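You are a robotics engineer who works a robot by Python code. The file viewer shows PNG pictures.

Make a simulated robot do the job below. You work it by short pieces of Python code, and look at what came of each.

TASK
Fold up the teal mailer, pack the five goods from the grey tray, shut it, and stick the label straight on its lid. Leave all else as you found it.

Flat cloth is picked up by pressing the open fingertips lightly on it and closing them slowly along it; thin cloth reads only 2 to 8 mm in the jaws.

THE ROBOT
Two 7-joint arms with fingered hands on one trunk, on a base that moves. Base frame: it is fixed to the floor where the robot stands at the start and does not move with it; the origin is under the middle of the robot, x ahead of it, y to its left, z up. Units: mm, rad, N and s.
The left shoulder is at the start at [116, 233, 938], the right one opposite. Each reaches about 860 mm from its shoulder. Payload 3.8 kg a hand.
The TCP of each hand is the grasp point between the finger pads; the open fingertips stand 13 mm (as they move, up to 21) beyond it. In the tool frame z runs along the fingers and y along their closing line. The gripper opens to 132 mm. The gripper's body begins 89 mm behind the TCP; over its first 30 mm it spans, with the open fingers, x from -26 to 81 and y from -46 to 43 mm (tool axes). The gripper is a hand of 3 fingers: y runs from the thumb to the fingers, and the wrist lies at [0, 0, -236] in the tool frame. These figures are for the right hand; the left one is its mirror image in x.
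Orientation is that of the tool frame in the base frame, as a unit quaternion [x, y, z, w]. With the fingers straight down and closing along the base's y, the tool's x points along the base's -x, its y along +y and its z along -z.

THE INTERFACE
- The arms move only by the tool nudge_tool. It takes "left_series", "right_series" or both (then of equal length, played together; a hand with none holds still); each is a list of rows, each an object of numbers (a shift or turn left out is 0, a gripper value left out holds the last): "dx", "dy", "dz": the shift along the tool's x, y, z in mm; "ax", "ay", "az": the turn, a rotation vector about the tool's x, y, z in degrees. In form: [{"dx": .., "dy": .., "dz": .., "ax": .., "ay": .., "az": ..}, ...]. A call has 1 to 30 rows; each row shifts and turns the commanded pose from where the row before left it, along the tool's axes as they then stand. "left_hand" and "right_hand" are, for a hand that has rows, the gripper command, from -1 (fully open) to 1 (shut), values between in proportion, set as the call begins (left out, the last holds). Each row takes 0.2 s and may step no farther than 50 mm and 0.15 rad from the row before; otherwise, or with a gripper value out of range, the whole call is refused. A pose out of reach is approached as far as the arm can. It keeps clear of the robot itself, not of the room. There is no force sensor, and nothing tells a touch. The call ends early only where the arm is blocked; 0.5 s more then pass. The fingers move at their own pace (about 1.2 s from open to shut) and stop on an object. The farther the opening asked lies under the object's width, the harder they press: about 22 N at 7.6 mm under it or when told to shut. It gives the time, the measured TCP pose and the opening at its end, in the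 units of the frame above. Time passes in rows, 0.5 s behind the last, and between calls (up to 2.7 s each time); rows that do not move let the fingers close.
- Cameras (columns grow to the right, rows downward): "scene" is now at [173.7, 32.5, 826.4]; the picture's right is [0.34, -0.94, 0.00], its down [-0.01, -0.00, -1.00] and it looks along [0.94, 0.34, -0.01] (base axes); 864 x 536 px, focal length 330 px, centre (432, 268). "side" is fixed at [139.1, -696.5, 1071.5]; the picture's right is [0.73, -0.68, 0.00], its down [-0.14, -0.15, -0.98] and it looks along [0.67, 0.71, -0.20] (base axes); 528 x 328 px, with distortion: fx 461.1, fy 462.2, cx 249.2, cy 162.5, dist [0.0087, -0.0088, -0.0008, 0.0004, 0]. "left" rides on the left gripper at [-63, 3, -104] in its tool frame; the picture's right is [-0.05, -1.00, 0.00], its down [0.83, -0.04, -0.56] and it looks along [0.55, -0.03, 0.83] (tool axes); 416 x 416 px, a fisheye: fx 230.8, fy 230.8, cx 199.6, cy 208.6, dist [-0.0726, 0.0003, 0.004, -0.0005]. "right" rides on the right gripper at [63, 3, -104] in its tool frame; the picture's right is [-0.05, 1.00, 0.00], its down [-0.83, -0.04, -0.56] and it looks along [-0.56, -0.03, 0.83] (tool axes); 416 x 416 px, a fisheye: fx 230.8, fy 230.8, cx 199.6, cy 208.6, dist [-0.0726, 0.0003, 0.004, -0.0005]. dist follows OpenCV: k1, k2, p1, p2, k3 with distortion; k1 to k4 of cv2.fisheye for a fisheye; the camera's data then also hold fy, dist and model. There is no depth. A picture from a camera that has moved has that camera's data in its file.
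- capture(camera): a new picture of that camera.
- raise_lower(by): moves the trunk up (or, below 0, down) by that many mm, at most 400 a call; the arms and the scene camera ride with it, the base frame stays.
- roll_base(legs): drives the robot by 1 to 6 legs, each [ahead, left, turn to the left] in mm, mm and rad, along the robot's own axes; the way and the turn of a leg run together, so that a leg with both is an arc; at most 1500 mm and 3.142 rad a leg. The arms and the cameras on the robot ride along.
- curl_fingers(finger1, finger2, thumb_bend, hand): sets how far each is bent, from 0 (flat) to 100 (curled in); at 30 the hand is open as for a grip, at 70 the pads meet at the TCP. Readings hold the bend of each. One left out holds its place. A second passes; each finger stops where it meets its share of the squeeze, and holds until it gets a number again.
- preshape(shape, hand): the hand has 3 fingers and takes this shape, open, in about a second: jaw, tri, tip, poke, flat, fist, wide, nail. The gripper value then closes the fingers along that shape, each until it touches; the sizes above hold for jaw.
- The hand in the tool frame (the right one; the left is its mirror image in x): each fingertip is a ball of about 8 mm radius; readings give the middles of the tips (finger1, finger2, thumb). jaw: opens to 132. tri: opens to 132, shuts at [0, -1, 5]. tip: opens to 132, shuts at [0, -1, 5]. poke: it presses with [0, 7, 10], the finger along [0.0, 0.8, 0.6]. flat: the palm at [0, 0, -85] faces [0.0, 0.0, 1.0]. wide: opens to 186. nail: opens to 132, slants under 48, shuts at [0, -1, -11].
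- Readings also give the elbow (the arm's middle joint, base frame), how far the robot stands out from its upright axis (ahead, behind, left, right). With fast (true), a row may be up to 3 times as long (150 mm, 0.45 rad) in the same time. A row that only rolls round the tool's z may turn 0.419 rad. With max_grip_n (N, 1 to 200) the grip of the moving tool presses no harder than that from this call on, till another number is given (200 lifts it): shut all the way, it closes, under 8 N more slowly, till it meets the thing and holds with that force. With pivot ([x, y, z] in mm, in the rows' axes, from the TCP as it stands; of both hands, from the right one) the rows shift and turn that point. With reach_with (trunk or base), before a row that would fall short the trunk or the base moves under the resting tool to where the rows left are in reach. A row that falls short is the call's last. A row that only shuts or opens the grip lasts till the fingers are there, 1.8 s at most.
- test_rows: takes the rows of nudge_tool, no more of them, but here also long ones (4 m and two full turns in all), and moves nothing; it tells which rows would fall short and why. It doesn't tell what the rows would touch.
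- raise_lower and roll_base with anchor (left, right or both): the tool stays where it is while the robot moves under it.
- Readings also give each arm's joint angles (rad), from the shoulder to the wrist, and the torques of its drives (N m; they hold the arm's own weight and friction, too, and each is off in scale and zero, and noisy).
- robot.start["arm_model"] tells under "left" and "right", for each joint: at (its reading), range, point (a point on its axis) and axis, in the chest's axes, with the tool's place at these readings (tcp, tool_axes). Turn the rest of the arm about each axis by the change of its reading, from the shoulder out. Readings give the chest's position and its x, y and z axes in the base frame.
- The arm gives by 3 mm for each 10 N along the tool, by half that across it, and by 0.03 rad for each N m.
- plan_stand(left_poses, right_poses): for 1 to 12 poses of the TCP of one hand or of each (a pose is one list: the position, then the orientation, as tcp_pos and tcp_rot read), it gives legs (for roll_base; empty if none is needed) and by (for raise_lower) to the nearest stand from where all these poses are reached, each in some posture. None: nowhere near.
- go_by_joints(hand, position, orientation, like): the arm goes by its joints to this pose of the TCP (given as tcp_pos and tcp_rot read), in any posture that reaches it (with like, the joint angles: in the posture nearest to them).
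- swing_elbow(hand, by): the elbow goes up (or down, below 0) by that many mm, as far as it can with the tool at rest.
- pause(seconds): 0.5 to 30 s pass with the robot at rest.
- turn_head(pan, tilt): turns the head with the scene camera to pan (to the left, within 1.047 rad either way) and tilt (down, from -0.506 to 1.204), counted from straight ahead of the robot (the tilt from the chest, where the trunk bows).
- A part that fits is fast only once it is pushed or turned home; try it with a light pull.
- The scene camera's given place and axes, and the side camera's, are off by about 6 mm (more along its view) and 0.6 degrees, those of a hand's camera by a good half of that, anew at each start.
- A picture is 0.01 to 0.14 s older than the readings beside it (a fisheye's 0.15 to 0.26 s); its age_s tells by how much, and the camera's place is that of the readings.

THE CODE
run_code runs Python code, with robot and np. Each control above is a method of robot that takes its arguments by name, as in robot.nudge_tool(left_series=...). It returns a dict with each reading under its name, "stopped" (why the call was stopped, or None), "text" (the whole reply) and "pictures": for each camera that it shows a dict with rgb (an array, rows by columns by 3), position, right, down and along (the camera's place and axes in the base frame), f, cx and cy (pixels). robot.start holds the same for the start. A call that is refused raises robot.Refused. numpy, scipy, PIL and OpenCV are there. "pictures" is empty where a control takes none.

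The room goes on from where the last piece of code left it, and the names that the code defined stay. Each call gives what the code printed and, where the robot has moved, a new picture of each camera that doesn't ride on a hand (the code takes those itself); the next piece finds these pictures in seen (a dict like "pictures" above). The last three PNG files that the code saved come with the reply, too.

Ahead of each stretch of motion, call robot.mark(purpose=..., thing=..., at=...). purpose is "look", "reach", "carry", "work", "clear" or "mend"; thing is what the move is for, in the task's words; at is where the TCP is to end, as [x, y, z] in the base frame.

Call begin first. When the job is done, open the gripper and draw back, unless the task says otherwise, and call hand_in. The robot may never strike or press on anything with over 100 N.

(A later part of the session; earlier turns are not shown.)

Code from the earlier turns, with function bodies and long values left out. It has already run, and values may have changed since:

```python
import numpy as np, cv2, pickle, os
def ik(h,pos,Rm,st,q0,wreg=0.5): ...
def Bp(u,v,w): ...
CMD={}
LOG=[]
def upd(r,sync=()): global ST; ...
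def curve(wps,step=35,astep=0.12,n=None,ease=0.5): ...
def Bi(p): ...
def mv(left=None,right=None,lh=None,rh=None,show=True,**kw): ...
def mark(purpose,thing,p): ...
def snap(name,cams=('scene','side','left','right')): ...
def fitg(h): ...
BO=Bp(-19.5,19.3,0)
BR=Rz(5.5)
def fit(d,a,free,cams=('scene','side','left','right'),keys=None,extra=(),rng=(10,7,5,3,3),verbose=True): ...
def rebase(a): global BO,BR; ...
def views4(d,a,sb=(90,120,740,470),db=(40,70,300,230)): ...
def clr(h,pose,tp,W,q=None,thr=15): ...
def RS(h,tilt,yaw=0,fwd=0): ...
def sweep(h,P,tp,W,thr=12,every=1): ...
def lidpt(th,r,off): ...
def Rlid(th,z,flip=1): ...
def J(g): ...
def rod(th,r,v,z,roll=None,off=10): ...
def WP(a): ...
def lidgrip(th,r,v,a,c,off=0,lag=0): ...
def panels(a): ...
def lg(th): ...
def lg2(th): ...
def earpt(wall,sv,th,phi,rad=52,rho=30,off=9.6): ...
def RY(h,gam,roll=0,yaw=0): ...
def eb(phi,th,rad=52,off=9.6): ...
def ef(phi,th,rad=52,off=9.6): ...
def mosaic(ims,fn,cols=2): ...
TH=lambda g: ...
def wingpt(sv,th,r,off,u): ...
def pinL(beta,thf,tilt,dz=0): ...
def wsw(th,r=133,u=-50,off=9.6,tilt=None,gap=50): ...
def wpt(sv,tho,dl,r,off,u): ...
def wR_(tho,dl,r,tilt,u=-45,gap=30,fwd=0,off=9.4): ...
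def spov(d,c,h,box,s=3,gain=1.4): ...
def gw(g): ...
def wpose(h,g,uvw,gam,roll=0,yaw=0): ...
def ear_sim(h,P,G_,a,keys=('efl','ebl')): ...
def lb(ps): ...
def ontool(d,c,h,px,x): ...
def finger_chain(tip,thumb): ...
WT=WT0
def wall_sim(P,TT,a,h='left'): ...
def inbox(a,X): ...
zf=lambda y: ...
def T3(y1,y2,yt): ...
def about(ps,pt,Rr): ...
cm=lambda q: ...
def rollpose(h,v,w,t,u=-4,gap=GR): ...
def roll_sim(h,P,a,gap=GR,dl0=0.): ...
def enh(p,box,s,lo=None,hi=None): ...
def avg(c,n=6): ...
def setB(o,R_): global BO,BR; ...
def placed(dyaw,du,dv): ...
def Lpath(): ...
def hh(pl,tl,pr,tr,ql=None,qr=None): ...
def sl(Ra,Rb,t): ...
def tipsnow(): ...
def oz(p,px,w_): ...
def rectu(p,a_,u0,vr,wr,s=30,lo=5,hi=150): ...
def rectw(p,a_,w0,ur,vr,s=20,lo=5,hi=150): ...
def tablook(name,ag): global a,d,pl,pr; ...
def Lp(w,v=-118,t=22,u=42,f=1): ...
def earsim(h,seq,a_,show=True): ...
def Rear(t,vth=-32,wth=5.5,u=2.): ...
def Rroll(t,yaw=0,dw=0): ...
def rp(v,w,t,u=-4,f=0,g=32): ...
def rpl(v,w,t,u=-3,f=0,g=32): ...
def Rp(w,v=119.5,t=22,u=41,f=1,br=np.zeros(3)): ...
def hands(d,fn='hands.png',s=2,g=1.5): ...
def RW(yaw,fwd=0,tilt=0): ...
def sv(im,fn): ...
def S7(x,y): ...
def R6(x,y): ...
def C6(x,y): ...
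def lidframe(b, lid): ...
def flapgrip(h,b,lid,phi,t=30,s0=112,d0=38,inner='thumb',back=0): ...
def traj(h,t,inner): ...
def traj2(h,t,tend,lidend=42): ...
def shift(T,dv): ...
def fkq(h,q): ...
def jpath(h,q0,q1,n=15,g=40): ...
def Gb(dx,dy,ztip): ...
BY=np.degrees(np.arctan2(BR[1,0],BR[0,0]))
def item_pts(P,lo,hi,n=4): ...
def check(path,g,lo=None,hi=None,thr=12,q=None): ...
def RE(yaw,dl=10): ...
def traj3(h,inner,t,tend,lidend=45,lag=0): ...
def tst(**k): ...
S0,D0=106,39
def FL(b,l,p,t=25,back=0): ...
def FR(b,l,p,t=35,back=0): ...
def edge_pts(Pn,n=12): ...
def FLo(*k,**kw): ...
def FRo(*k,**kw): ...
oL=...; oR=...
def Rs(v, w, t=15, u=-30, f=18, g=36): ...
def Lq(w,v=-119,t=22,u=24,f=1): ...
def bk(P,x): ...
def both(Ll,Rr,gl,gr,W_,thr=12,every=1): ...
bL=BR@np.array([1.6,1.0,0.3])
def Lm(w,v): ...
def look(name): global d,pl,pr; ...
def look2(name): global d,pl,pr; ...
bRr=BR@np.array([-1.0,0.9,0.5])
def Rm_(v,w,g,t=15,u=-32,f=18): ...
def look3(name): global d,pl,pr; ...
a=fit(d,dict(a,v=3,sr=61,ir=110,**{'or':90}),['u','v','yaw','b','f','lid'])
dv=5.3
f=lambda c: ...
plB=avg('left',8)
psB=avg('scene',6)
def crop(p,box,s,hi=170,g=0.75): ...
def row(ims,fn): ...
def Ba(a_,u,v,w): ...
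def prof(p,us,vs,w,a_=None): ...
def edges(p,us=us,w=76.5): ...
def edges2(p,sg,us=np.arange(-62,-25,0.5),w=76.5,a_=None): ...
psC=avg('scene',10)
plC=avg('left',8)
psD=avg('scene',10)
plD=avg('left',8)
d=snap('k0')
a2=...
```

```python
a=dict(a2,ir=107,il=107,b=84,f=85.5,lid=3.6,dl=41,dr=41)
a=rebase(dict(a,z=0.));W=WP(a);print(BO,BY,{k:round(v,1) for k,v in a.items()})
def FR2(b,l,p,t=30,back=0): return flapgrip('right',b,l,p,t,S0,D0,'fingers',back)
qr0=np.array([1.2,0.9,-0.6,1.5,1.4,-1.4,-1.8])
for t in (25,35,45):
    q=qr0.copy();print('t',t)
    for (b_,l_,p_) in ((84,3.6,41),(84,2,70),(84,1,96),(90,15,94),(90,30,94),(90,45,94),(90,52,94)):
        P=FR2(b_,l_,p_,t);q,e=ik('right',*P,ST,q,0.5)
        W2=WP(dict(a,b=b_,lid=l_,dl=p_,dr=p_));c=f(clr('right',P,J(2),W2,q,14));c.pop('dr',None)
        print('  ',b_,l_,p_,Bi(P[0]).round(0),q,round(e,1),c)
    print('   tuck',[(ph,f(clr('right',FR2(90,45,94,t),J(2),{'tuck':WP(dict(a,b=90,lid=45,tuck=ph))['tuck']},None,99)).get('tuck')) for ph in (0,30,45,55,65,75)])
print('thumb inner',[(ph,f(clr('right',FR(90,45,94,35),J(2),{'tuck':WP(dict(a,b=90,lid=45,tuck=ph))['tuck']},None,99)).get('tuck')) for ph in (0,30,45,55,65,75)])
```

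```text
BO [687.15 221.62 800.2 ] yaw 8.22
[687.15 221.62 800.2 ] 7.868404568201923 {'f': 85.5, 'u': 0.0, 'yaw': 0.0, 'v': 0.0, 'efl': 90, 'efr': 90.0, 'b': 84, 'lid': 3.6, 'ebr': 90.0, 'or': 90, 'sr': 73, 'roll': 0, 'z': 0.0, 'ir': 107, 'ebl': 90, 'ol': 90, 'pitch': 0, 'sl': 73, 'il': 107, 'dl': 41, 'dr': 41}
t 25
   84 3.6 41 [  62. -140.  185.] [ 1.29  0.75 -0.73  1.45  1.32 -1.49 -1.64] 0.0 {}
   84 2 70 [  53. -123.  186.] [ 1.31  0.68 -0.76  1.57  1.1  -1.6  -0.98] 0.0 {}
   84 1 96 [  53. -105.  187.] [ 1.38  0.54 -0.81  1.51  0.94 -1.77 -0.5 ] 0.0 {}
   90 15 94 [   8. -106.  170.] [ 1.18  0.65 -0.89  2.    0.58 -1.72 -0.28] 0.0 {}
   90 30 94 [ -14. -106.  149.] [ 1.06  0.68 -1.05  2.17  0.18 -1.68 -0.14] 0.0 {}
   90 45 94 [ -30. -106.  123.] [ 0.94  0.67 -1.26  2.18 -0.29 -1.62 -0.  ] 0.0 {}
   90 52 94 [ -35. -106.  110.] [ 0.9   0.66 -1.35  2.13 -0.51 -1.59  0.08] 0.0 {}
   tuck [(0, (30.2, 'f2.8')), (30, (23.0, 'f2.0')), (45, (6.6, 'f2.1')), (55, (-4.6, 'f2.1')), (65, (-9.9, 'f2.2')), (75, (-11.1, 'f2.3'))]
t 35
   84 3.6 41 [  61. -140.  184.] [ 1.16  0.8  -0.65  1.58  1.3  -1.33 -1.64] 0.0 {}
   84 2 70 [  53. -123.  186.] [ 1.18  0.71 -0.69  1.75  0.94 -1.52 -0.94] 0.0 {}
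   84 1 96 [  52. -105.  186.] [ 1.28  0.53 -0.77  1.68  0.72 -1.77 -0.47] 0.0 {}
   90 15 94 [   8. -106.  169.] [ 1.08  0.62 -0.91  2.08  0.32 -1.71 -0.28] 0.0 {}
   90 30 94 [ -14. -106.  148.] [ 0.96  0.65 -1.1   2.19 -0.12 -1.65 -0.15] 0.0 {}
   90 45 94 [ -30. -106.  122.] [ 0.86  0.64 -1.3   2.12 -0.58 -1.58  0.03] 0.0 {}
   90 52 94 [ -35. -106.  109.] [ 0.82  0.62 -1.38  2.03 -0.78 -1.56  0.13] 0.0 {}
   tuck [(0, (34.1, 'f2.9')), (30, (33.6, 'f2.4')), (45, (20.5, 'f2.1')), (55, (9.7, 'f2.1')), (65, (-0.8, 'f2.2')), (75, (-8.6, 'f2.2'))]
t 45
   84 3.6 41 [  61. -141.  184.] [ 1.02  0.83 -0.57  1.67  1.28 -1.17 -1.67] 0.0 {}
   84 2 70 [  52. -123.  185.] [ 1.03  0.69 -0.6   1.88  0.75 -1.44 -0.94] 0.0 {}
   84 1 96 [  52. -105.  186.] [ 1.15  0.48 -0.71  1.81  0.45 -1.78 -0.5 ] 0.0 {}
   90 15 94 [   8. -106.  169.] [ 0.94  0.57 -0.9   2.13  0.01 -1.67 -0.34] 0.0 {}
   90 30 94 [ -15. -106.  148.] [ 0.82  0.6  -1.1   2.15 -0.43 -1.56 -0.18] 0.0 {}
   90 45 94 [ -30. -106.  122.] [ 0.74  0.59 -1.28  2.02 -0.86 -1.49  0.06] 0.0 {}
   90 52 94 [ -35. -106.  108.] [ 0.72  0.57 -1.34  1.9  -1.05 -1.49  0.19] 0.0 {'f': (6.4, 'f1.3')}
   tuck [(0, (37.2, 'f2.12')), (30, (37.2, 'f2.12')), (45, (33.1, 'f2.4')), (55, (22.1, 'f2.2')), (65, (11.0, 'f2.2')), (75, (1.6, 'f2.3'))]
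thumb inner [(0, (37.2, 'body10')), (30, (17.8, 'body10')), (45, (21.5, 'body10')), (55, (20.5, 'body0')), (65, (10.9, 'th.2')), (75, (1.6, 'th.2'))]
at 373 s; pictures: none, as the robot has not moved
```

```python
print(np.degrees(np.arctan2(BR[1,0],BR[0,0])))
ql0=np.array([1.27,0.95,-0.68,1.5,-1.64,1.57,1.46])
for t in (8,14,20):
    q=ql0.copy();print('t',t)
    for (b_,l_,p_) in ((84,3.6,41),(84,2,70),(84,1,96),(90,15,94),(90,30,94),(90,45,94)):
        P=FL(b_,l_,p_,t);q,e=ik('left',*P,ST,q,0.5)
        W2=WP(dict(a,b=b_,lid=l_,dl=p_,dr=p_));c=f(clr('left',P,J(2),W2,q,16));c.pop('dl',None)
        print('  ',b_,l_,p_,Bi(P[0]).round(0),q,round(e,1),c,hh(P,J(2),FR2(b_,l_,p_,42),J(2))[0])
# approach
GL=FL(84,3.6,41,20,back=48);GR=FR2(84,3.6,41,42,back=48)
R0=CMD['right'];R1=bk(R0,50)
print(Bi(GL[0]),Bi(GR[0]),Bi(R1[0]))
```

```text
8.215758503385212
t 8
   84 3.6 41 [ 62. 140. 185.] [ 1.4   0.79 -0.85  1.32 -1.75  1.71  1.52] 0.0 {} 209.7
   84 2 70 [ 53. 123. 186.] [ 1.41  0.75 -0.85  1.36 -1.81  1.76  2.09] 0.0 {} 146.5
   84 1 96 [ 53. 105. 187.] [ 1.44  0.67 -0.86  1.3  -1.86  1.82  2.57] 0.0 {} 94.9
   90 15 94 [  8. 106. 170.] [ 1.25  0.82 -0.85  1.9  -2.14  1.73  2.85] 0.0 {} 98.8
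   90 30 94 [-14. 106. 149.] [ 1.1   0.84 -0.91  2.17 -2.5   1.71  3.  ] 0.0 {} 98.8
   90 45 94 [-30. 106. 123.] [ 0.93  0.82 -0.96  2.28 -2.86  1.68  3.  ] 16.3 {} 98.8
t 14
   84 3.6 41 [ 61. 140. 185.] [ 1.33  0.85 -0.8   1.42 -1.75  1.63  1.54] 0.0 {} 213.2
   84 2 70 [ 53. 123. 186.] [ 1.35  0.8  -0.81  1.49 -1.86  1.7   2.15] 0.0 {} 147.5
   84 1 96 [ 53. 105. 187.] [ 1.4   0.7  -0.84  1.44 -1.94  1.8   2.63] 0.0 {} 94.5
   90 15 94 [  8. 106. 170.] [ 1.21  0.82 -0.86  1.99 -2.26  1.72  2.89] 0.0 {} 98.5
   90 30 94 [-14. 106. 149.] [ 1.04  0.82 -0.92  2.22 -2.67  1.73  3.  ] 0.0 {} 98.5
   90 45 94 [-31. 106. 123.] [ 0.95  0.85 -0.97  2.29 -2.86  1.65  3.  ] 35.1 {} 98.5
t 20
   84 3.6 41 [ 61. 140. 185.] [ 1.26  0.9  -0.75  1.51 -1.75  1.54  1.56] 0.0 {} 216.7
   84 2 70 [ 53. 123. 186.] [ 1.29  0.84 -0.78  1.61 -1.92  1.64  2.19] 0.0 {} 148.7
   84 1 96 [ 52. 105. 187.] [ 1.36  0.71 -0.82  1.56 -2.04  1.78  2.68] 0.0 {} 93.4
   90 15 94 [  8. 106. 170.] [ 1.17  0.82 -0.87  2.06 -2.39  1.72  2.93] 0.0 {} 98.2
   90 30 94 [-15. 106. 149.] [ 0.99  0.8  -0.94  2.26 -2.84  1.73  3.  ] 0.0 {} 98.2
   90 45 94 [-31. 106. 123.] [ 0.96  0.88 -0.99  2.3  -2.86  1.62  3.  ] 54.1 {} 98.2
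[ 52.24 152.61 230.22] [  41.32 -164.69  220.44] [  -0.65 -158.51   71.24]
at 373 s; pictures: none, as the robot has not moved
```

```python
def FL2(b,l,p,t=35,back=0): return flapgrip('left',b,l,p,t,S0,D0,'thumb',back)
for t in (25,32,40):
    q=np.array([1.27,0.95,-0.68,1.5,-1.64,1.57,-1.6]);print('t',t)
    for (b_,l_,p_,bk_) in ((84,3.6,41,48),(84,3.6,41,0),(84,2,70,0),(84,1,96,0),(90,15,94,0),(90,30,94,0),(90,45,94,0),(90,45,94,45)):
        P=FL2(b_,l_,p_,t,bk_);q,e=ik('left',*P,ST,q,0.5)
        W2=WP(dict(a,b=b_,lid=l_,dl=p_,dr=p_));c=f(clr('left',P,J(2 if bk_==0 else 34),W2,q,16));c.pop('dl',None)
        print('  ',b_,l_,p_,Bi(P[0]).round(0),q,round(e,1),c,hh(P,J(2),FR2(b_,l_,p_,42),J(2))[0])
```

```text
t 25
   84 3.6 41 [ 50. 155. 229.] [ 1.24  1.   -0.66  1.62 -1.69  1.53 -1.57] 0.0 {} 245.9
   84 3.6 41 [ 62. 140. 185.] [ 1.2   0.93 -0.71  1.58 -1.76  1.45 -1.58] 0.0 {} 226.9
   84 2 70 [ 53. 123. 186.] [ 1.24  0.86 -0.75  1.7  -1.99  1.58 -0.92] 0.0 {} 152.7
   84 1 96 [ 53. 105. 187.] [ 1.32  0.72 -0.8   1.64 -2.13  1.77 -0.43] 0.0 {} 94.9
   90 15 94 [  8. 106. 170.] [ 1.13  0.82 -0.87  2.11 -2.51  1.72 -0.2 ] 0.0 {} 98.7
   90 30 94 [-14. 106. 149.] [ 1.2   0.9  -1.25  2.28 -2.86  1.66  0.13] 0.0 {} 98.7
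   90 45 94 [-30. 106. 123.] [ 1.95  0.51 -2.37  2.26 -2.86  1.7   1.22] 0.0 {} 98.7
   90 45 94 [-72. 105. 139.] [ 1.95  0.48 -2.33  2.39 -2.81  1.85  1.26] 0.0 {} 105.1
t 32
   84 3.6 41 [ 46. 159. 226.] [ 1.13  1.05 -0.59  1.72 -1.7   1.4  -1.57] 0.0 {} 253.0
   84 3.6 41 [ 61. 140. 184.] [ 1.11  0.97 -0.64  1.66 -1.78  1.34 -1.58] 0.0 {} 230.6
   84 2 70 [ 53. 123. 186.] [ 1.15  0.88 -0.69  1.82 -2.1   1.52 -0.88] 0.0 {} 154.4
   84 1 96 [ 52. 105. 186.] [ 1.25  0.71 -0.76  1.76 -2.29  1.78 -0.4 ] 0.0 {} 84.5
   90 15 94 [  8. 106. 169.] [ 1.06  0.79 -0.88  2.17 -2.7   1.74 -0.2 ] 0.0 {} 97.0
   90 30 94 [-14. 106. 149.] [ 1.7   0.86 -1.9   2.29 -2.86  1.6   0.67] 0.0 {} 97.0
   90 45 94 [-30. 106. 123.] [ 1.93  0.39 -2.45  2.21 -2.86  1.83  1.34] 0.0 {} 97.0
   90 45 94 [-74. 104. 133.] [ 1.91  0.35 -2.41  2.33 -2.82  1.99  1.36] 0.0 {} 101.3
t 40
   84 3.6 41 [ 42. 164. 222.] [ 0.98  1.09 -0.49  1.81 -1.71  1.26 -1.59] 0.0 {} 260.5
   84 3.6 41 [ 61. 140. 184.] [ 0.98  1.   -0.56  1.74 -1.8   1.21 -1.6 ] 0.0 {} 234.6
   84 2 70 [ 52. 123. 185.] [ 1.02  0.88 -0.6   1.93 -2.25  1.46 -0.87] 0.0 {} 156.4
   84 1 96 [ 52. 105. 186.] [ 1.15  0.67 -0.71  1.87 -2.5   1.81 -0.41] 0.0 {} 77.1
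   90 15 94 [  8. 106. 169.] [ 1.1   0.84 -1.04  2.22 -2.86  1.69 -0.07] 0.0 {} 90.8
   90 30 94 [-14. 106. 148.] [ 1.95  0.62 -2.27  2.26 -2.86  1.67  1.07] 0.0 {} 90.8
   90 45 94 [-30. 106. 122.] [ 1.87  0.29 -2.5   2.13 -2.86  1.98  1.41] 0.0 {} 90.8
   90 45 94 [-75. 104. 126.] [ 1.98  0.06 -2.57  2.23 -2.58  2.01  1.68] 4.8 {} 94.1
at 373 s; pictures: none, as the robot has not moved
```

```python
def shf(P,du,dv_=0,dz=0): return (P[0]+BR@np.array([du,dv_,dz]),P[1])
def LT(u,v,w,tilt,yaw=0,side=0): return (Bp(u,v,w),RS('left',side,yaw,tilt))
for (du,dv_,dz) in ((0,0,0),(70,0,0),(110,0,0),(70,60,0),(70,-60,0),(70,0,100),(70,0,-0)):
    q=ql0.copy();print(du,dv_,dz)
    for nm,P in (('pre',FL(84,3.6,41,18,48)),('g',FL(84,3.6,41,18)),('96',FL(84,1,96,18)),('30',FL(90,30,94,14)),('45',FL(90,45,94,12)),('t0',LT(-66,30,230,0)),('t1',LT(-88,30,100,15))):
        q,e=ik('left',*shf(P,du,dv_,dz),ST,q,0.5);print('    ',nm,q,round(e,1))
```

```text
0 0 0
     pre [ 1.34  0.93 -0.73  1.51 -1.69  1.64  1.57] 0.0
     g [ 1.29  0.88 -0.77  1.49 -1.75  1.57  1.55] 0.0
     96 [ 1.37  0.7  -0.81  1.52 -2.02  1.8   2.66] 0.0
     30 [ 1.04  0.82 -0.92  2.22 -2.67  1.73  3.  ] 0.0
     45 [ 0.94  0.84 -0.97  2.29 -2.86  1.66  3.  ] 28.8
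     t0 [ 1.45  0.59 -0.78  1.68 -1.71  2.01  2.91] 0.0
     t1 [ 1.13  0.57 -0.91  2.   -2.21  1.87  3.  ] 0.0
70 0 0
     pre [ 1.47  0.78 -0.78  1.09 -1.74  1.61  1.33] 0.0
     g [ 1.42  0.73 -0.81  1.05 -1.77  1.53  1.31] 0.0
     96 [ 1.48  0.59 -0.85  1.12 -2.05  1.68  2.44] 0.0
     30 [ 1.09  0.79 -0.89  1.97 -2.64  1.57  2.88] 0.0
     45 [ 1.03  0.83 -1.02  2.07 -2.86  1.48  3.  ] 17.9
     t0 [ 1.49  0.5  -0.73  1.35 -1.87  2.01  2.65] 0.0
     t1 [ 1.19  0.55 -0.89  1.74 -2.22  1.76  2.81] 0.0
110 0 0
     pre [ 1.58  0.66 -0.82  0.74 -1.76  1.58  1.14] 0.0
     g [ 1.54  0.6  -0.84  0.67 -1.78  1.5   1.11] 0.0
     96 [ 1.58  0.49 -0.9   0.78 -2.04  1.58  2.27] 0.0
     30 [ 1.13  0.75 -0.88  1.81 -2.62  1.48  2.8 ] 0.0
     45 [ 1.09  0.82 -1.05  1.93 -2.86  1.38  3.  ] 12.0
     t0 [ 1.53  0.42 -0.68  1.12 -1.99  1.99  2.47] 0.0
     t1 [ 1.19  0.49 -0.81  1.56 -2.28  1.75  2.66] 0.0
70 60 0
     pre [ 1.43  0.88 -0.75  1.08 -1.71  1.63  1.23] 0.0
     g [ 1.38  0.83 -0.78  1.06 -1.74  1.55  1.21] 0.0
     96 [ 1.41  0.72 -0.81  1.19 -2.03  1.69  2.37] 0.0
     30 [ 0.97  0.92 -0.78  2.03 -2.6   1.49  2.79] 0.0
     45 [ 0.94  1.   -0.97  2.13 -2.86  1.37  3.  ] 12.7
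     t0 [ 1.43  0.65 -0.72  1.46 -1.81  2.01  2.6 ] 0.0
     t1 [ 1.12  0.71 -0.84  1.84 -2.17  1.74  2.76] 0.0
70 -60 0
     pre [ 1.53  0.67 -0.82  1.05 -1.77  1.6   1.41] 0.0
     g [ 1.48  0.62 -0.85  1.   -1.8   1.52  1.39] 0.0
     96 [ 1.56  0.45 -0.9   0.99 -2.06  1.66  2.48] 0.0
     30 [ 1.21  0.65 -0.99  1.87 -2.65  1.61  2.96] 0.0
     45 [ 1.12  0.67 -1.06  1.96 -2.86  1.56  3.  ] 22.8
     t0 [ 1.55  0.33 -0.71  1.19 -1.97  2.01  2.64] 0.0
     t1 [ 1.25  0.38 -0.89  1.59 -2.28  1.79  2.83] 0.0
70 0 100
     pre [ 1.67  0.77 -0.77  0.94 -1.7   1.76  1.29] 0.0
     g [ 1.6   0.74 -0.79  0.96 -1.73  1.69  1.3 ] 0.0
     96 [ 1.67  0.61 -0.85  1.02 -1.96  1.8   2.39] 0.0
     30 [ 1.29  0.84 -0.82  1.99 -2.42  1.69  2.86] 0.0
     45 [ 1.16  0.86 -0.93  2.17 -2.77  1.65  2.99] 0.0
     t0 [ 1.76  0.58 -0.87  1.22 -1.61  2.01  2.64] 0.0
     t1 [ 1.47  0.67 -0.95  1.76 -1.92  1.78  2.9 ] 0.0
70 0 0
     pre [ 1.47  0.78 -0.78  1.09 -1.74  1.61  1.33] 0.0
     g [ 1.42  0.73 -0.81  1.05 -1.77  1.53  1.31] 0.0
     96 [ 1.48  0.59 -0.85  1.12 -2.05  1.68  2.44] 0.0
     30 [ 1.09  0.79 -0.89  1.97 -2.64  1.57  2.88] 0.0
     45 [ 1.03  0.83 -1.02  2.07 -2.86  1.48  3.  ] 17.9
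     t0 [ 1.49  0.5  -0.73  1.35 -1.87  2.01  2.65] 0.0
     t1 [ 1.19  0.55 -0.89  1.74 -2.22  1.76  2.81] 0.0
at 373 s; pictures: none, as the robot has not moved
```

```python
GL=FL(84,3.6,41,22,back=46);GR=FR2(84,3.6,41,42,back=46)
L0=CMD['left'];R0=CMD['right']
R1=bk(R0,62)
Lmid=(Bp(0,-55,165),sl(L0[1],GL[1],0.15))
L1=[L0]+curve([L0,Lmid],n=5);Ra=[R0]+curve([R0,R1],n=5)
R2=(Bp(-12,-200,135),sl(R1[1],GR[1],0.35));R3=(Bp(12,-192,212),sl(R1[1],GR[1],0.8))
Rb=curve([R1,R2,R3,GR],step=30,astep=0.11)
L2=curve([Lmid,(Bp(5,60,225),sl(L0[1],GL[1],0.55)),GL],n=len(Rb))
def TT(g): return WT(g) if g>130 else J(g)
def both2(Ll,Rr,gl,gr,W_,thr=14,every=1,ql=None,qr=None,skip=()):
    ql=np.array(ST['left_joint angles']) if ql is None else ql;qr=np.array(ST['right_joint angles']) if qr is None else qr
    for i,(A_,B_) in enumerate(zip(Ll,Rr)):
        ql,e=ik('left',*A_,ST,ql,0.5);qr,e2=ik('right',*B_,ST,qr,0.5)
        g1=gl(i) if callable(gl) else gl;g2=gr(i) if callable(gr) else gr
        Wi=W_(i) if callable(W_) else W_
        ff=lambda c:{k:v for k,v in f(c).items() if k not in skip}
        if i%every==0 or i==len(Ll)-1: print(i,Bi(A_[0]).round(0),ff(clr('left',A_,TT(g1),Wi,ql,thr)),ql[4:],round(e,1),'|',Bi(B_[0]).round(0),ff(clr('right',B_,TT(g2),Wi,qr,thr)),qr[4:],round(e2,1),'hh',hh(A_,TT(g1),B_,TT(g2),ql,qr)[0])
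    return ql,qr
q1,q2=both2(L1,Ra,0,186,W)
print()
both2(L2,Rb,34,lambda i:max(34,186-18*i),W,ql=q1,qr=q2)
print(tst(left=L1+L2,right=Ra+Rb))
```

```text
0 [  18. -106.  105.] {} [-1.83  1.37  2.58] 0.0 | [  -1. -115.   47.] {'f': (8.5, 'f1.12'), 'efr': (8.5, 'f1.12'), 'b': (12.0, 'th.13'), 'ebr': (12.0, 'th.13'), 'or': (10.8, 'f1.9'), 'sr': (13.5, 'f1.9'), 'tray': (13.9, 'body10')} [ 1.9  -1.27 -3.  ] 0.0 hh 47.3
1 [ 15. -98. 114.] {} [-1.82  1.39  2.58] 0.0 | [  -1. -123.   52.] {'f': (13.3, 'f1.13'), 'efr': (13.3, 'f1.13'), 'tray': (12.1, 'body10')} [ 1.91 -1.28 -3.  ] 0.0 hh 63.3
2 [ 11. -87. 128.] {} [-1.81  1.41  2.58] 0.0 | [  -1. -135.   58.] {} [ 1.92 -1.31 -3.  ] 0.0 hh 86.5
3 [  7. -74. 142.] {} [-1.79  1.44  2.57] 0.0 | [  -1. -149.   66.] {} [ 1.92 -1.34 -3.  ] 0.0 hh 111.5
4 [  3. -63. 156.] {} [-1.78  1.47  2.57] 0.0 | [  -1. -161.   72.] {} [ 1.92 -1.37 -3.  ] 0.0 hh 129.7
5 [  0. -55. 165.] {} [-1.77  1.49  2.56] 0.0 | [  -1. -169.   77.] {} [ 1.92 -1.39 -3.  ] 0.0 hh 141.4

0 [ -2. -40. 176.] {} [-1.75  1.51  2.53] 0.0 | [  -5. -178.   88.] {} [ 1.91 -1.36 -2.91] 0.0 hh 145.8
1 [ -2. -20. 190.] {} [-1.73  1.54  2.48] 0.0 | [  -9. -188.  102.] {} [ 1.89 -1.31 -2.8 ] 0.0 hh 156.9
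2 [ -2.   4. 205.] {} [-1.7   1.57  2.4 ] 0.0 | [ -11. -197.  120.] {} [ 1.86 -1.26 -2.66] 0.0 hh 171.4
3 [  1.  30. 218.] {} [-1.68  1.6   2.3 ] 0.0 | [ -12. -200.  140.] {} [ 1.81 -1.22 -2.49] 0.0 hh 184.9
4 [  4.  56. 225.] {} [-1.67  1.61  2.19] 0.0 | [  -9. -199.  164.] {} [ 1.75 -1.19 -2.3 ] 0.0 hh 196.3
5 [ 10.  82. 226.] {} [-1.67  1.61  2.06] 0.0 | [  -2. -197.  189.] {} [ 1.68 -1.18 -2.12] 0.0 hh 205.9
6 [ 20. 105. 227.] {} [-1.67  1.6   1.92] 0.0 | [   7. -194.  207.] {} [ 1.61 -1.19 -1.95] 0.0 hh 221.0
7 [ 32. 125. 227.] {'dl': (11.4, 'th.14')} [-1.67  1.59  1.78] 0.0 | [  17. -188.  214.] {} [ 1.53 -1.21 -1.82] 0.0 hh 236.4
8 [ 43. 142. 228.] {} [-1.68  1.58  1.66] 0.0 | [  31. -175.  218.] {} [ 1.44 -1.23 -1.7 ] 0.0 hh 243.1
9 [ 52. 153. 228.] {} [-1.68  1.57  1.57] 0.0 | [  42. -164.  219.] {} [ 1.38 -1.25 -1.63] 0.0 hh 245.5
every row is in reach
at 375 s; pictures: scene, side
```

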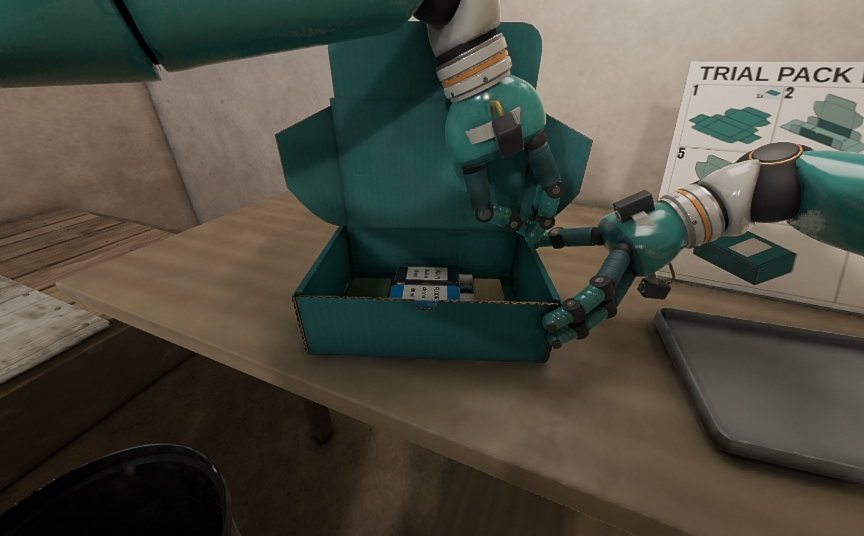

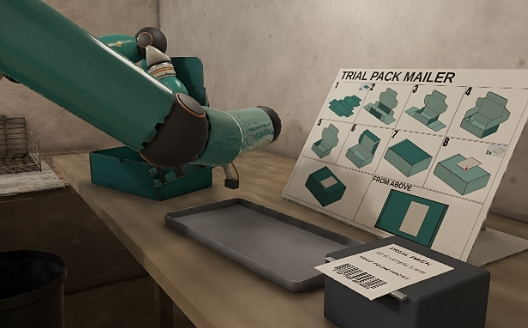

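```python
mark('clear','teal mailer',R1[0])
L1=curve([L0,Lmid],n=7);Ra=[R0,R0]+curve([R0,R1],n=5)
r=mv(left=L1,right=Ra,rh=-1,max_grip_n=200)
d=snap('k1');ps=avg('scene',10)
a2=fit(d,a,['u','v','yaw','b','f','lid','dl','dr'],cams=('scene','side','left','right'))
print(edges2(ps,-1,a_=a2)[:3],edges2(ps,1,a_=a2)[:3])
views4(d,a2)
```

```text
t 377.6 stopped: None chest [167.7, 141.5, 1177.3]
left box [  0.6 -54.6 163.9] err [ 0.6  0.4 -1.1] fkerr [-0.6  0.3 -0.6] rot [-0.3  0.   0.1] F [ 0.6 -0.2 -0.5] gap 0.0 wide [73.0, 73.0, 73.0]
   tips [[-12.1, -56.9, 159.5], [12.6, -59.1, 161.9], [0.9, -56.1, 163.5]] tool [[-12.7, 2.1, 4.5], [12.2, 1.7, 4.1], [0.5, 1.2, 1.0]] q [1.342, 0.541, -0.826, 1.468, -1.765, 1.485, 2.566]
right box [   1.1 -169.1   75.8] err [ 1.7 -0.1 -1.3] fkerr [ 1.  -1.2 -1.6] rot [0.2 0.2 0.1] F [ 0.  -1.7 -1.9] gap 184.9 wide [3.0, 2.0, 0.0]
   tips [[-100.0, -186.3, 71.2], [-100.5, -175.1, 92.2], [102.2, -182.8, 82.8]] tool [[12.3, 101.2, -12.1], [-11.5, 101.7, -12.4], [0.5, -101.0, -16.1]] q [0.838, 0.702, -0.457, 1.147, 1.925, -1.391, -3.009]
fit {'u': (2.8, 0.3), 'v': (0.4, 0.2), 'yaw': (-0.1, 0.1), 'b': (90.5, 0.4), 'f': (90.5, 0.3), 'lid': (0.8, 0.5), 'dl': (40.6, 0.7), 'dr': (25.1, 0.5)} {'scene': 159, 'side': 75, 'left': 74, 'right': 70} med 0.4
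(-120.29, -113.8, 6.49) (-120.12, -113.58, 6.54)
at 379 s; pictures: scene, side, a.png, b.png, c.png
```

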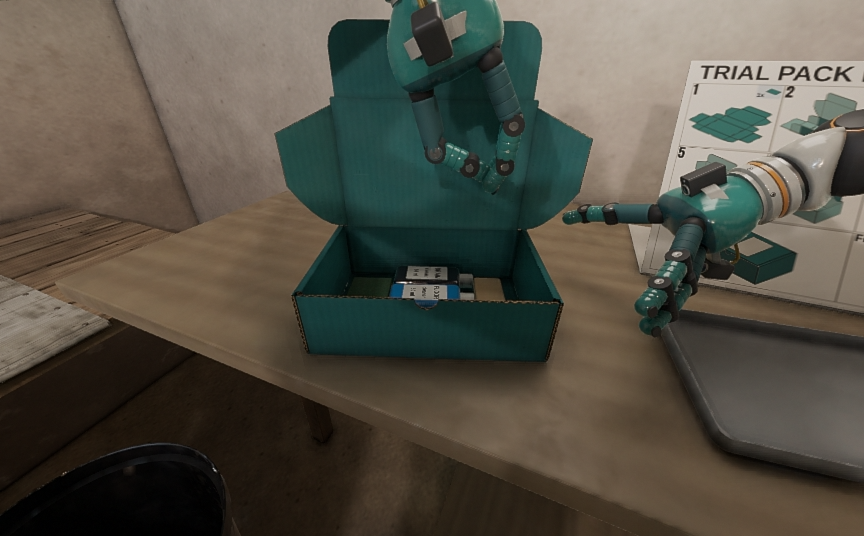

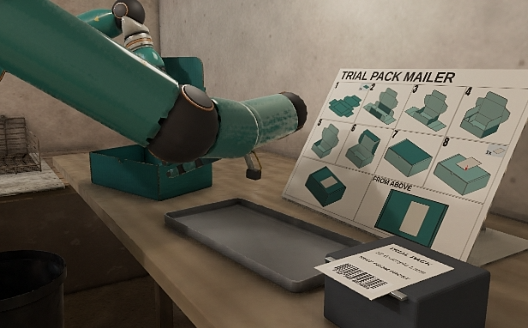

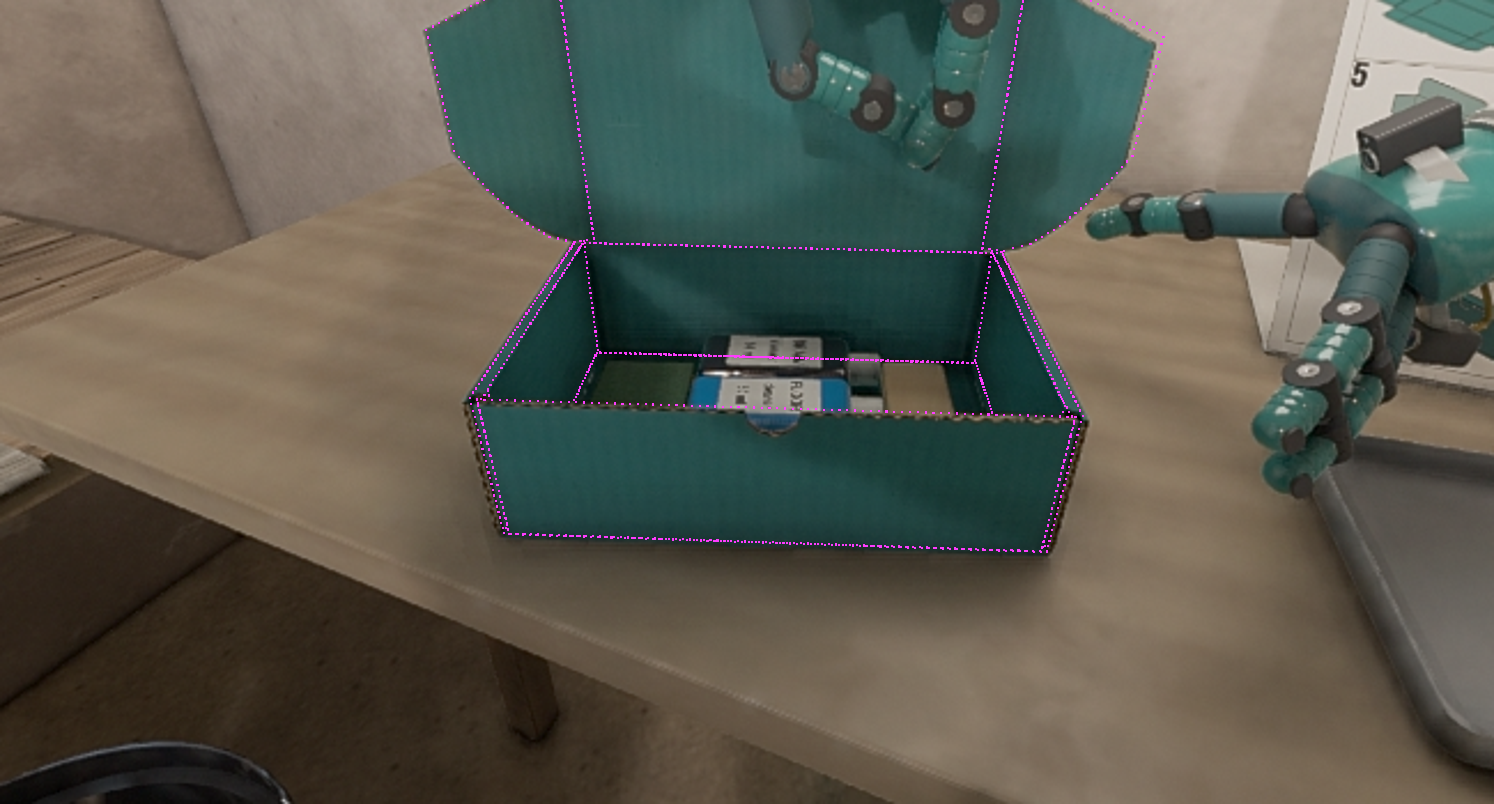

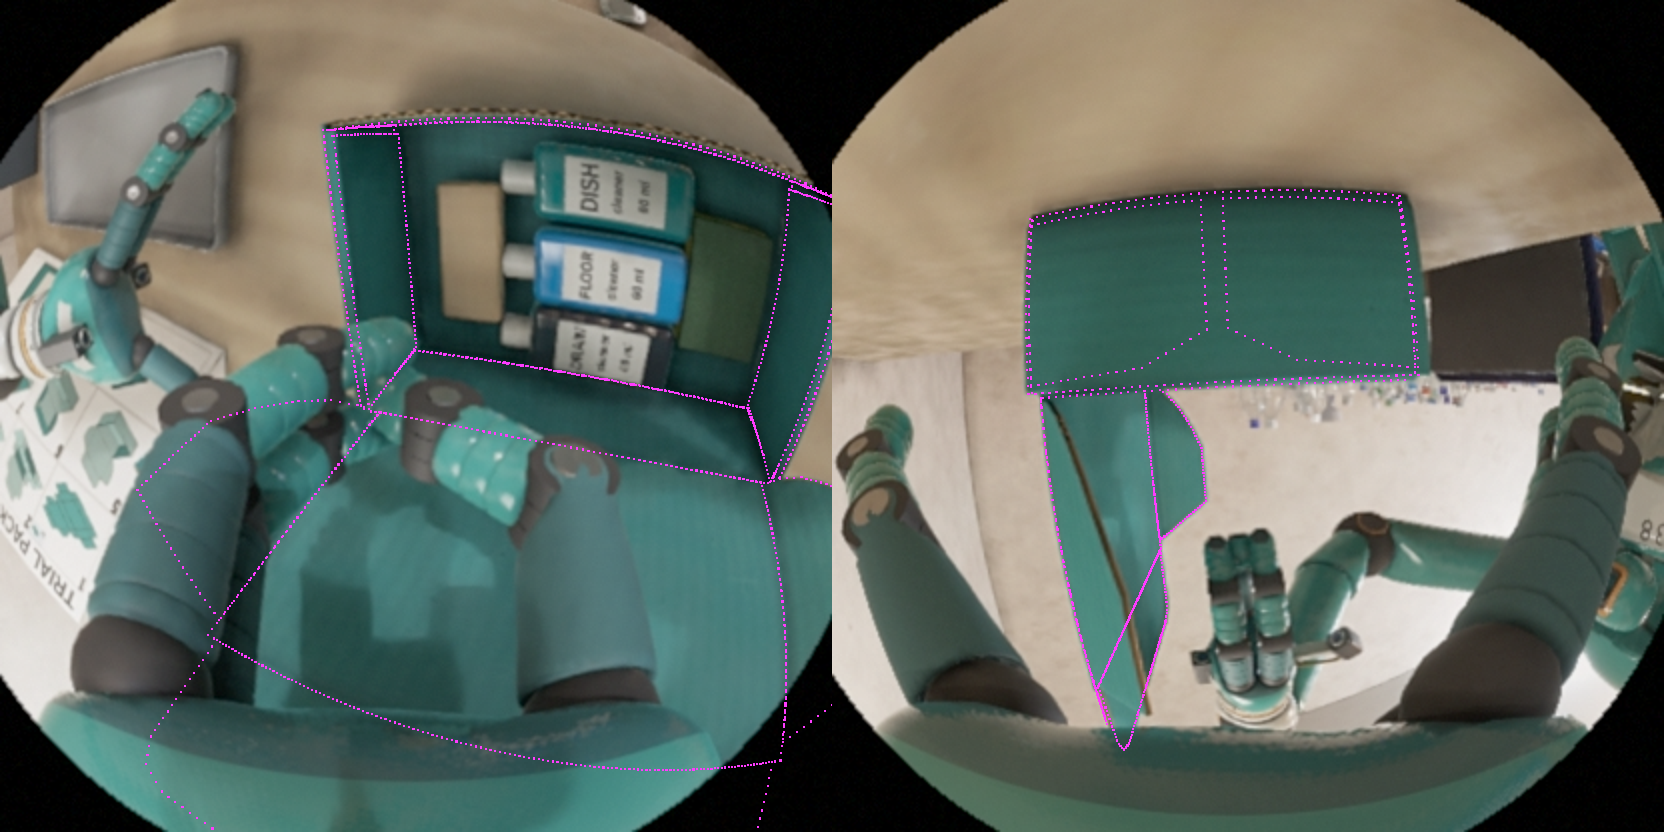

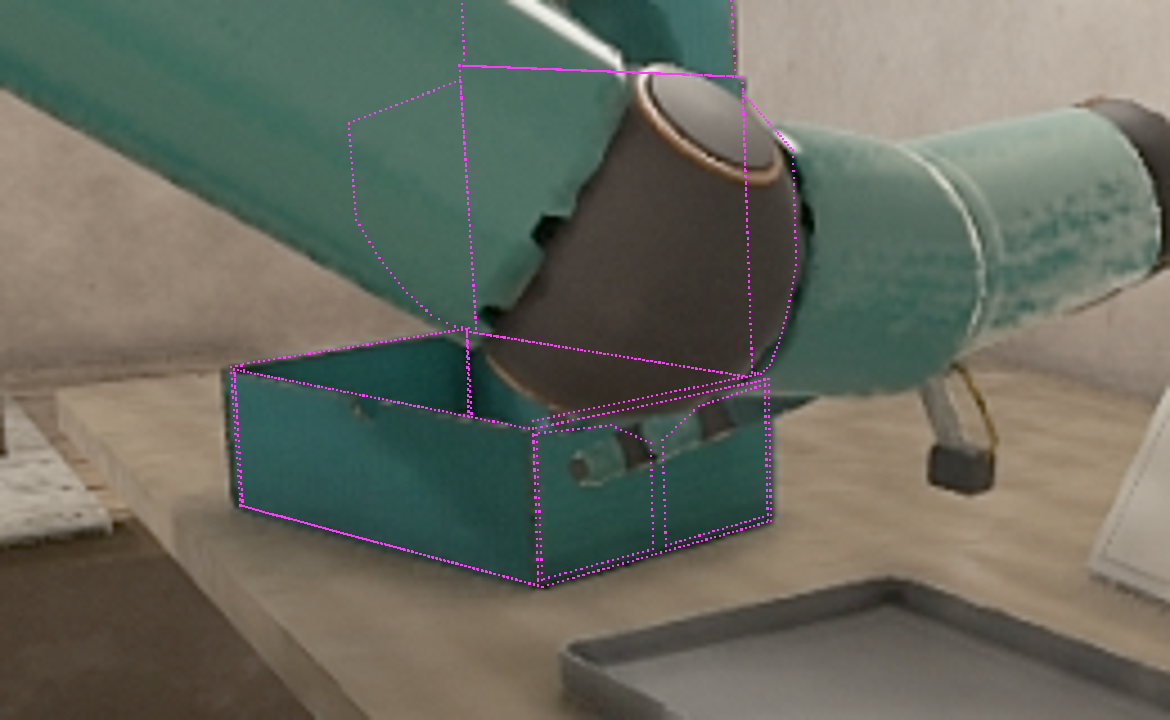

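```python
a2=fit(d,dict(a,b=90,f=90,lid=1,dr=41,dl=41,u=1.5),['u','v','yaw','b','f','lid','dl','dr'],cams=('scene','side','left'))
a=rebase(dict(a2,z=0.));W=WP(a);print({k:round(v,1) for k,v in a.items()})
GL=FL(a['b'],a['lid'],41,22,back=46);GR=FR2(a['b'],a['lid'],41,42,back=46)
L0=CMD['left'];R0=CMD['right']
R2=(Bp(-14,-202,135),sl(R0[1],GR[1],0.35));R3=(Bp(4,-194,212),sl(R0[1],GR[1],0.8))
Rb=curve([R0,R2,R3,GR],step=30,astep=0.11)
L2=curve([L0,(Bp(-6,60,228),sl(L0[1],GL[1],0.5)),(Bp(18,125,238),sl(L0[1],GL[1],0.85)),GL],n=len(Rb))
both2(L2,Rb,34,lambda i:max(34,186-18*i),W)
print(tst(left=L2,right=Rb))
```

```text
fit {'u': (2.4, 0.3), 'v': (0.4, 0.2), 'yaw': (-0.1, 0.1), 'b': (88.7, 0.6), 'f': (90.8, 0.3), 'lid': (3.8, 0.8), 'dl': (40.9, 1.0), 'dr': (40.2, 1.2)} {'scene': 161, 'side': 71, 'left': 75} med 0.41
BO [689.48 222.37 800.2 ] yaw 8.07
{'f': 90.8, 'u': 0.0, 'yaw': 0.0, 'v': 0.0, 'efl': 90, 'efr': 90.0, 'b': 88.7, 'lid': 3.8, 'ebr': 90.0, 'or': 90, 'sr': 73, 'roll': 0, 'z': 0.0, 'ir': 107, 'ebl': 90, 'ol': 90, 'pitch': 0, 'sl': 73, 'il': 107, 'dl': 40.9, 'dr': 40.2}
0 [ -6. -38. 177.] {} [-1.75  1.51  2.53] 0.0 | [  -7. -180.   89.] {} [ 1.91 -1.34 -2.91] 0.0 hh 147.3
1 [ -9. -15. 193.] {} [-1.73  1.54  2.48] 0.0 | [ -11. -192.  106.] {} [ 1.89 -1.29 -2.78] 0.0 hh 160.8
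2 [-10.  12. 209.] {} [-1.71  1.57  2.39] 0.0 | [ -14. -201.  126.] {} [ 1.85 -1.23 -2.63] 0.0 hh 177.1
3 [ -8.  41. 223.] {} [-1.7   1.59  2.28] 0.0 | [ -13. -202.  150.] {} [ 1.78 -1.16 -2.43] 0.0 hh 190.6
4 [ -4.  70. 230.] {} [-1.69  1.59  2.15] 0.0 | [  -9. -200.  180.] {} [ 1.7  -1.13 -2.22] 0.0 hh 200.4
5 [  5.  96. 235.] {} [-1.7   1.58  2.01] 0.0 | [  -2. -197.  204.] {} [ 1.61 -1.13 -2.01] 0.0 hh 214.0
6 [ 15. 119. 238.] {} [-1.7   1.56  1.86] 0.0 | [   6. -192.  213.] {} [ 1.5  -1.14 -1.84] 0.0 hh 231.2
7 [ 25. 139. 234.] {} [-1.71  1.53  1.74] 0.0 | [  15. -178.  215.] {} [ 1.38 -1.16 -1.69] 0.0 hh 238.5
8 [ 32. 153. 225.] {} [-1.73  1.49  1.64] 0.0 | [  24. -164.  215.] {} [ 1.29 -1.19 -1.58] 0.0 hh 242.8
every row is in reach
at 381 s; pictures: scene, side
```

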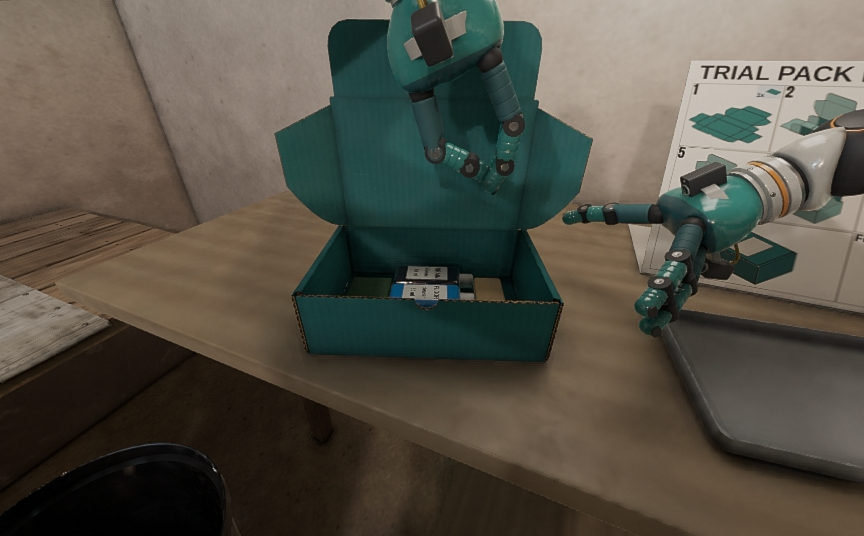

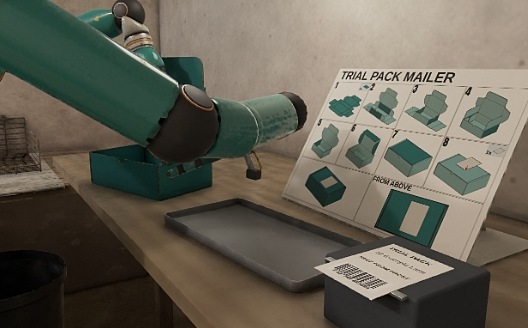

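```python
mark('reach','teal mailer: dust flaps',GR[0])
r=mv(left=L2,right=Rb,lh=gw(34),rh=gw(34))
d=snap('k2')
a2=fit(d,a,['u','v','yaw','b','f','lid','dl','dr'],cams=('scene','side','left','right'))
views4(d,a2)
```

```text
t 383.9 stopped: None chest [167.5, 141.1, 1177.4]
left box [ 31.3 152.1 224.9] err [-1.1 -1.2  0.1] fkerr [-2.5 -0.9 -2.5] rot [ 0.2  0.  -0.1] F [ 0.2 -0.5 -0.3] gap 34.1 wide [60.0, 60.0, 60.0]
   tips [[6.5, 143.5, 215.0], [20.9, 126.4, 224.1], [51.9, 168.2, 222.4]] tool [[-12.5, 24.7, 4.4], [11.6, 24.8, 5.0], [-0.1, -26.0, 3.7]] q [1.229, 1.047, -0.702, 1.756, -1.731, 1.491, 1.651]
right box [  25.4 -162.9  217.9] err [1.6 0.7 2.7] fkerr [1.5 0.5 1.1] rot [ 0.1 -0.  -0.2] F [-1.9 -1.5 -0.5] gap 51.1 wide [58.0, 58.0, 51.0]
   tips [[1.6, -149.5, 204.9], [13.4, -136.6, 221.5], [58.2, -187.4, 216.0]] tool [[12.4, 27.2, 4.9], [-11.7, 26.2, 5.0], [-0.1, -40.7, 4.6]] q [1.012, 0.991, -0.569, 1.869, 1.309, -1.155, -1.567]
fit {'u': (0.3, 0.3), 'v': (0.4, 0.2), 'yaw': (-0.1, 0.1), 'b': (91.0, 0.4), 'f': (90.1, 0.3), 'lid': (0.5, 0.5), 'dl': (42.0, 0.3), 'dr': (41.3, 0.3)} {'scene': 173, 'side': 137, 'left': 146, 'right': 171} med 0.63
at 384 s; pictures: scene, side, a.png, b.png, c.png
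```

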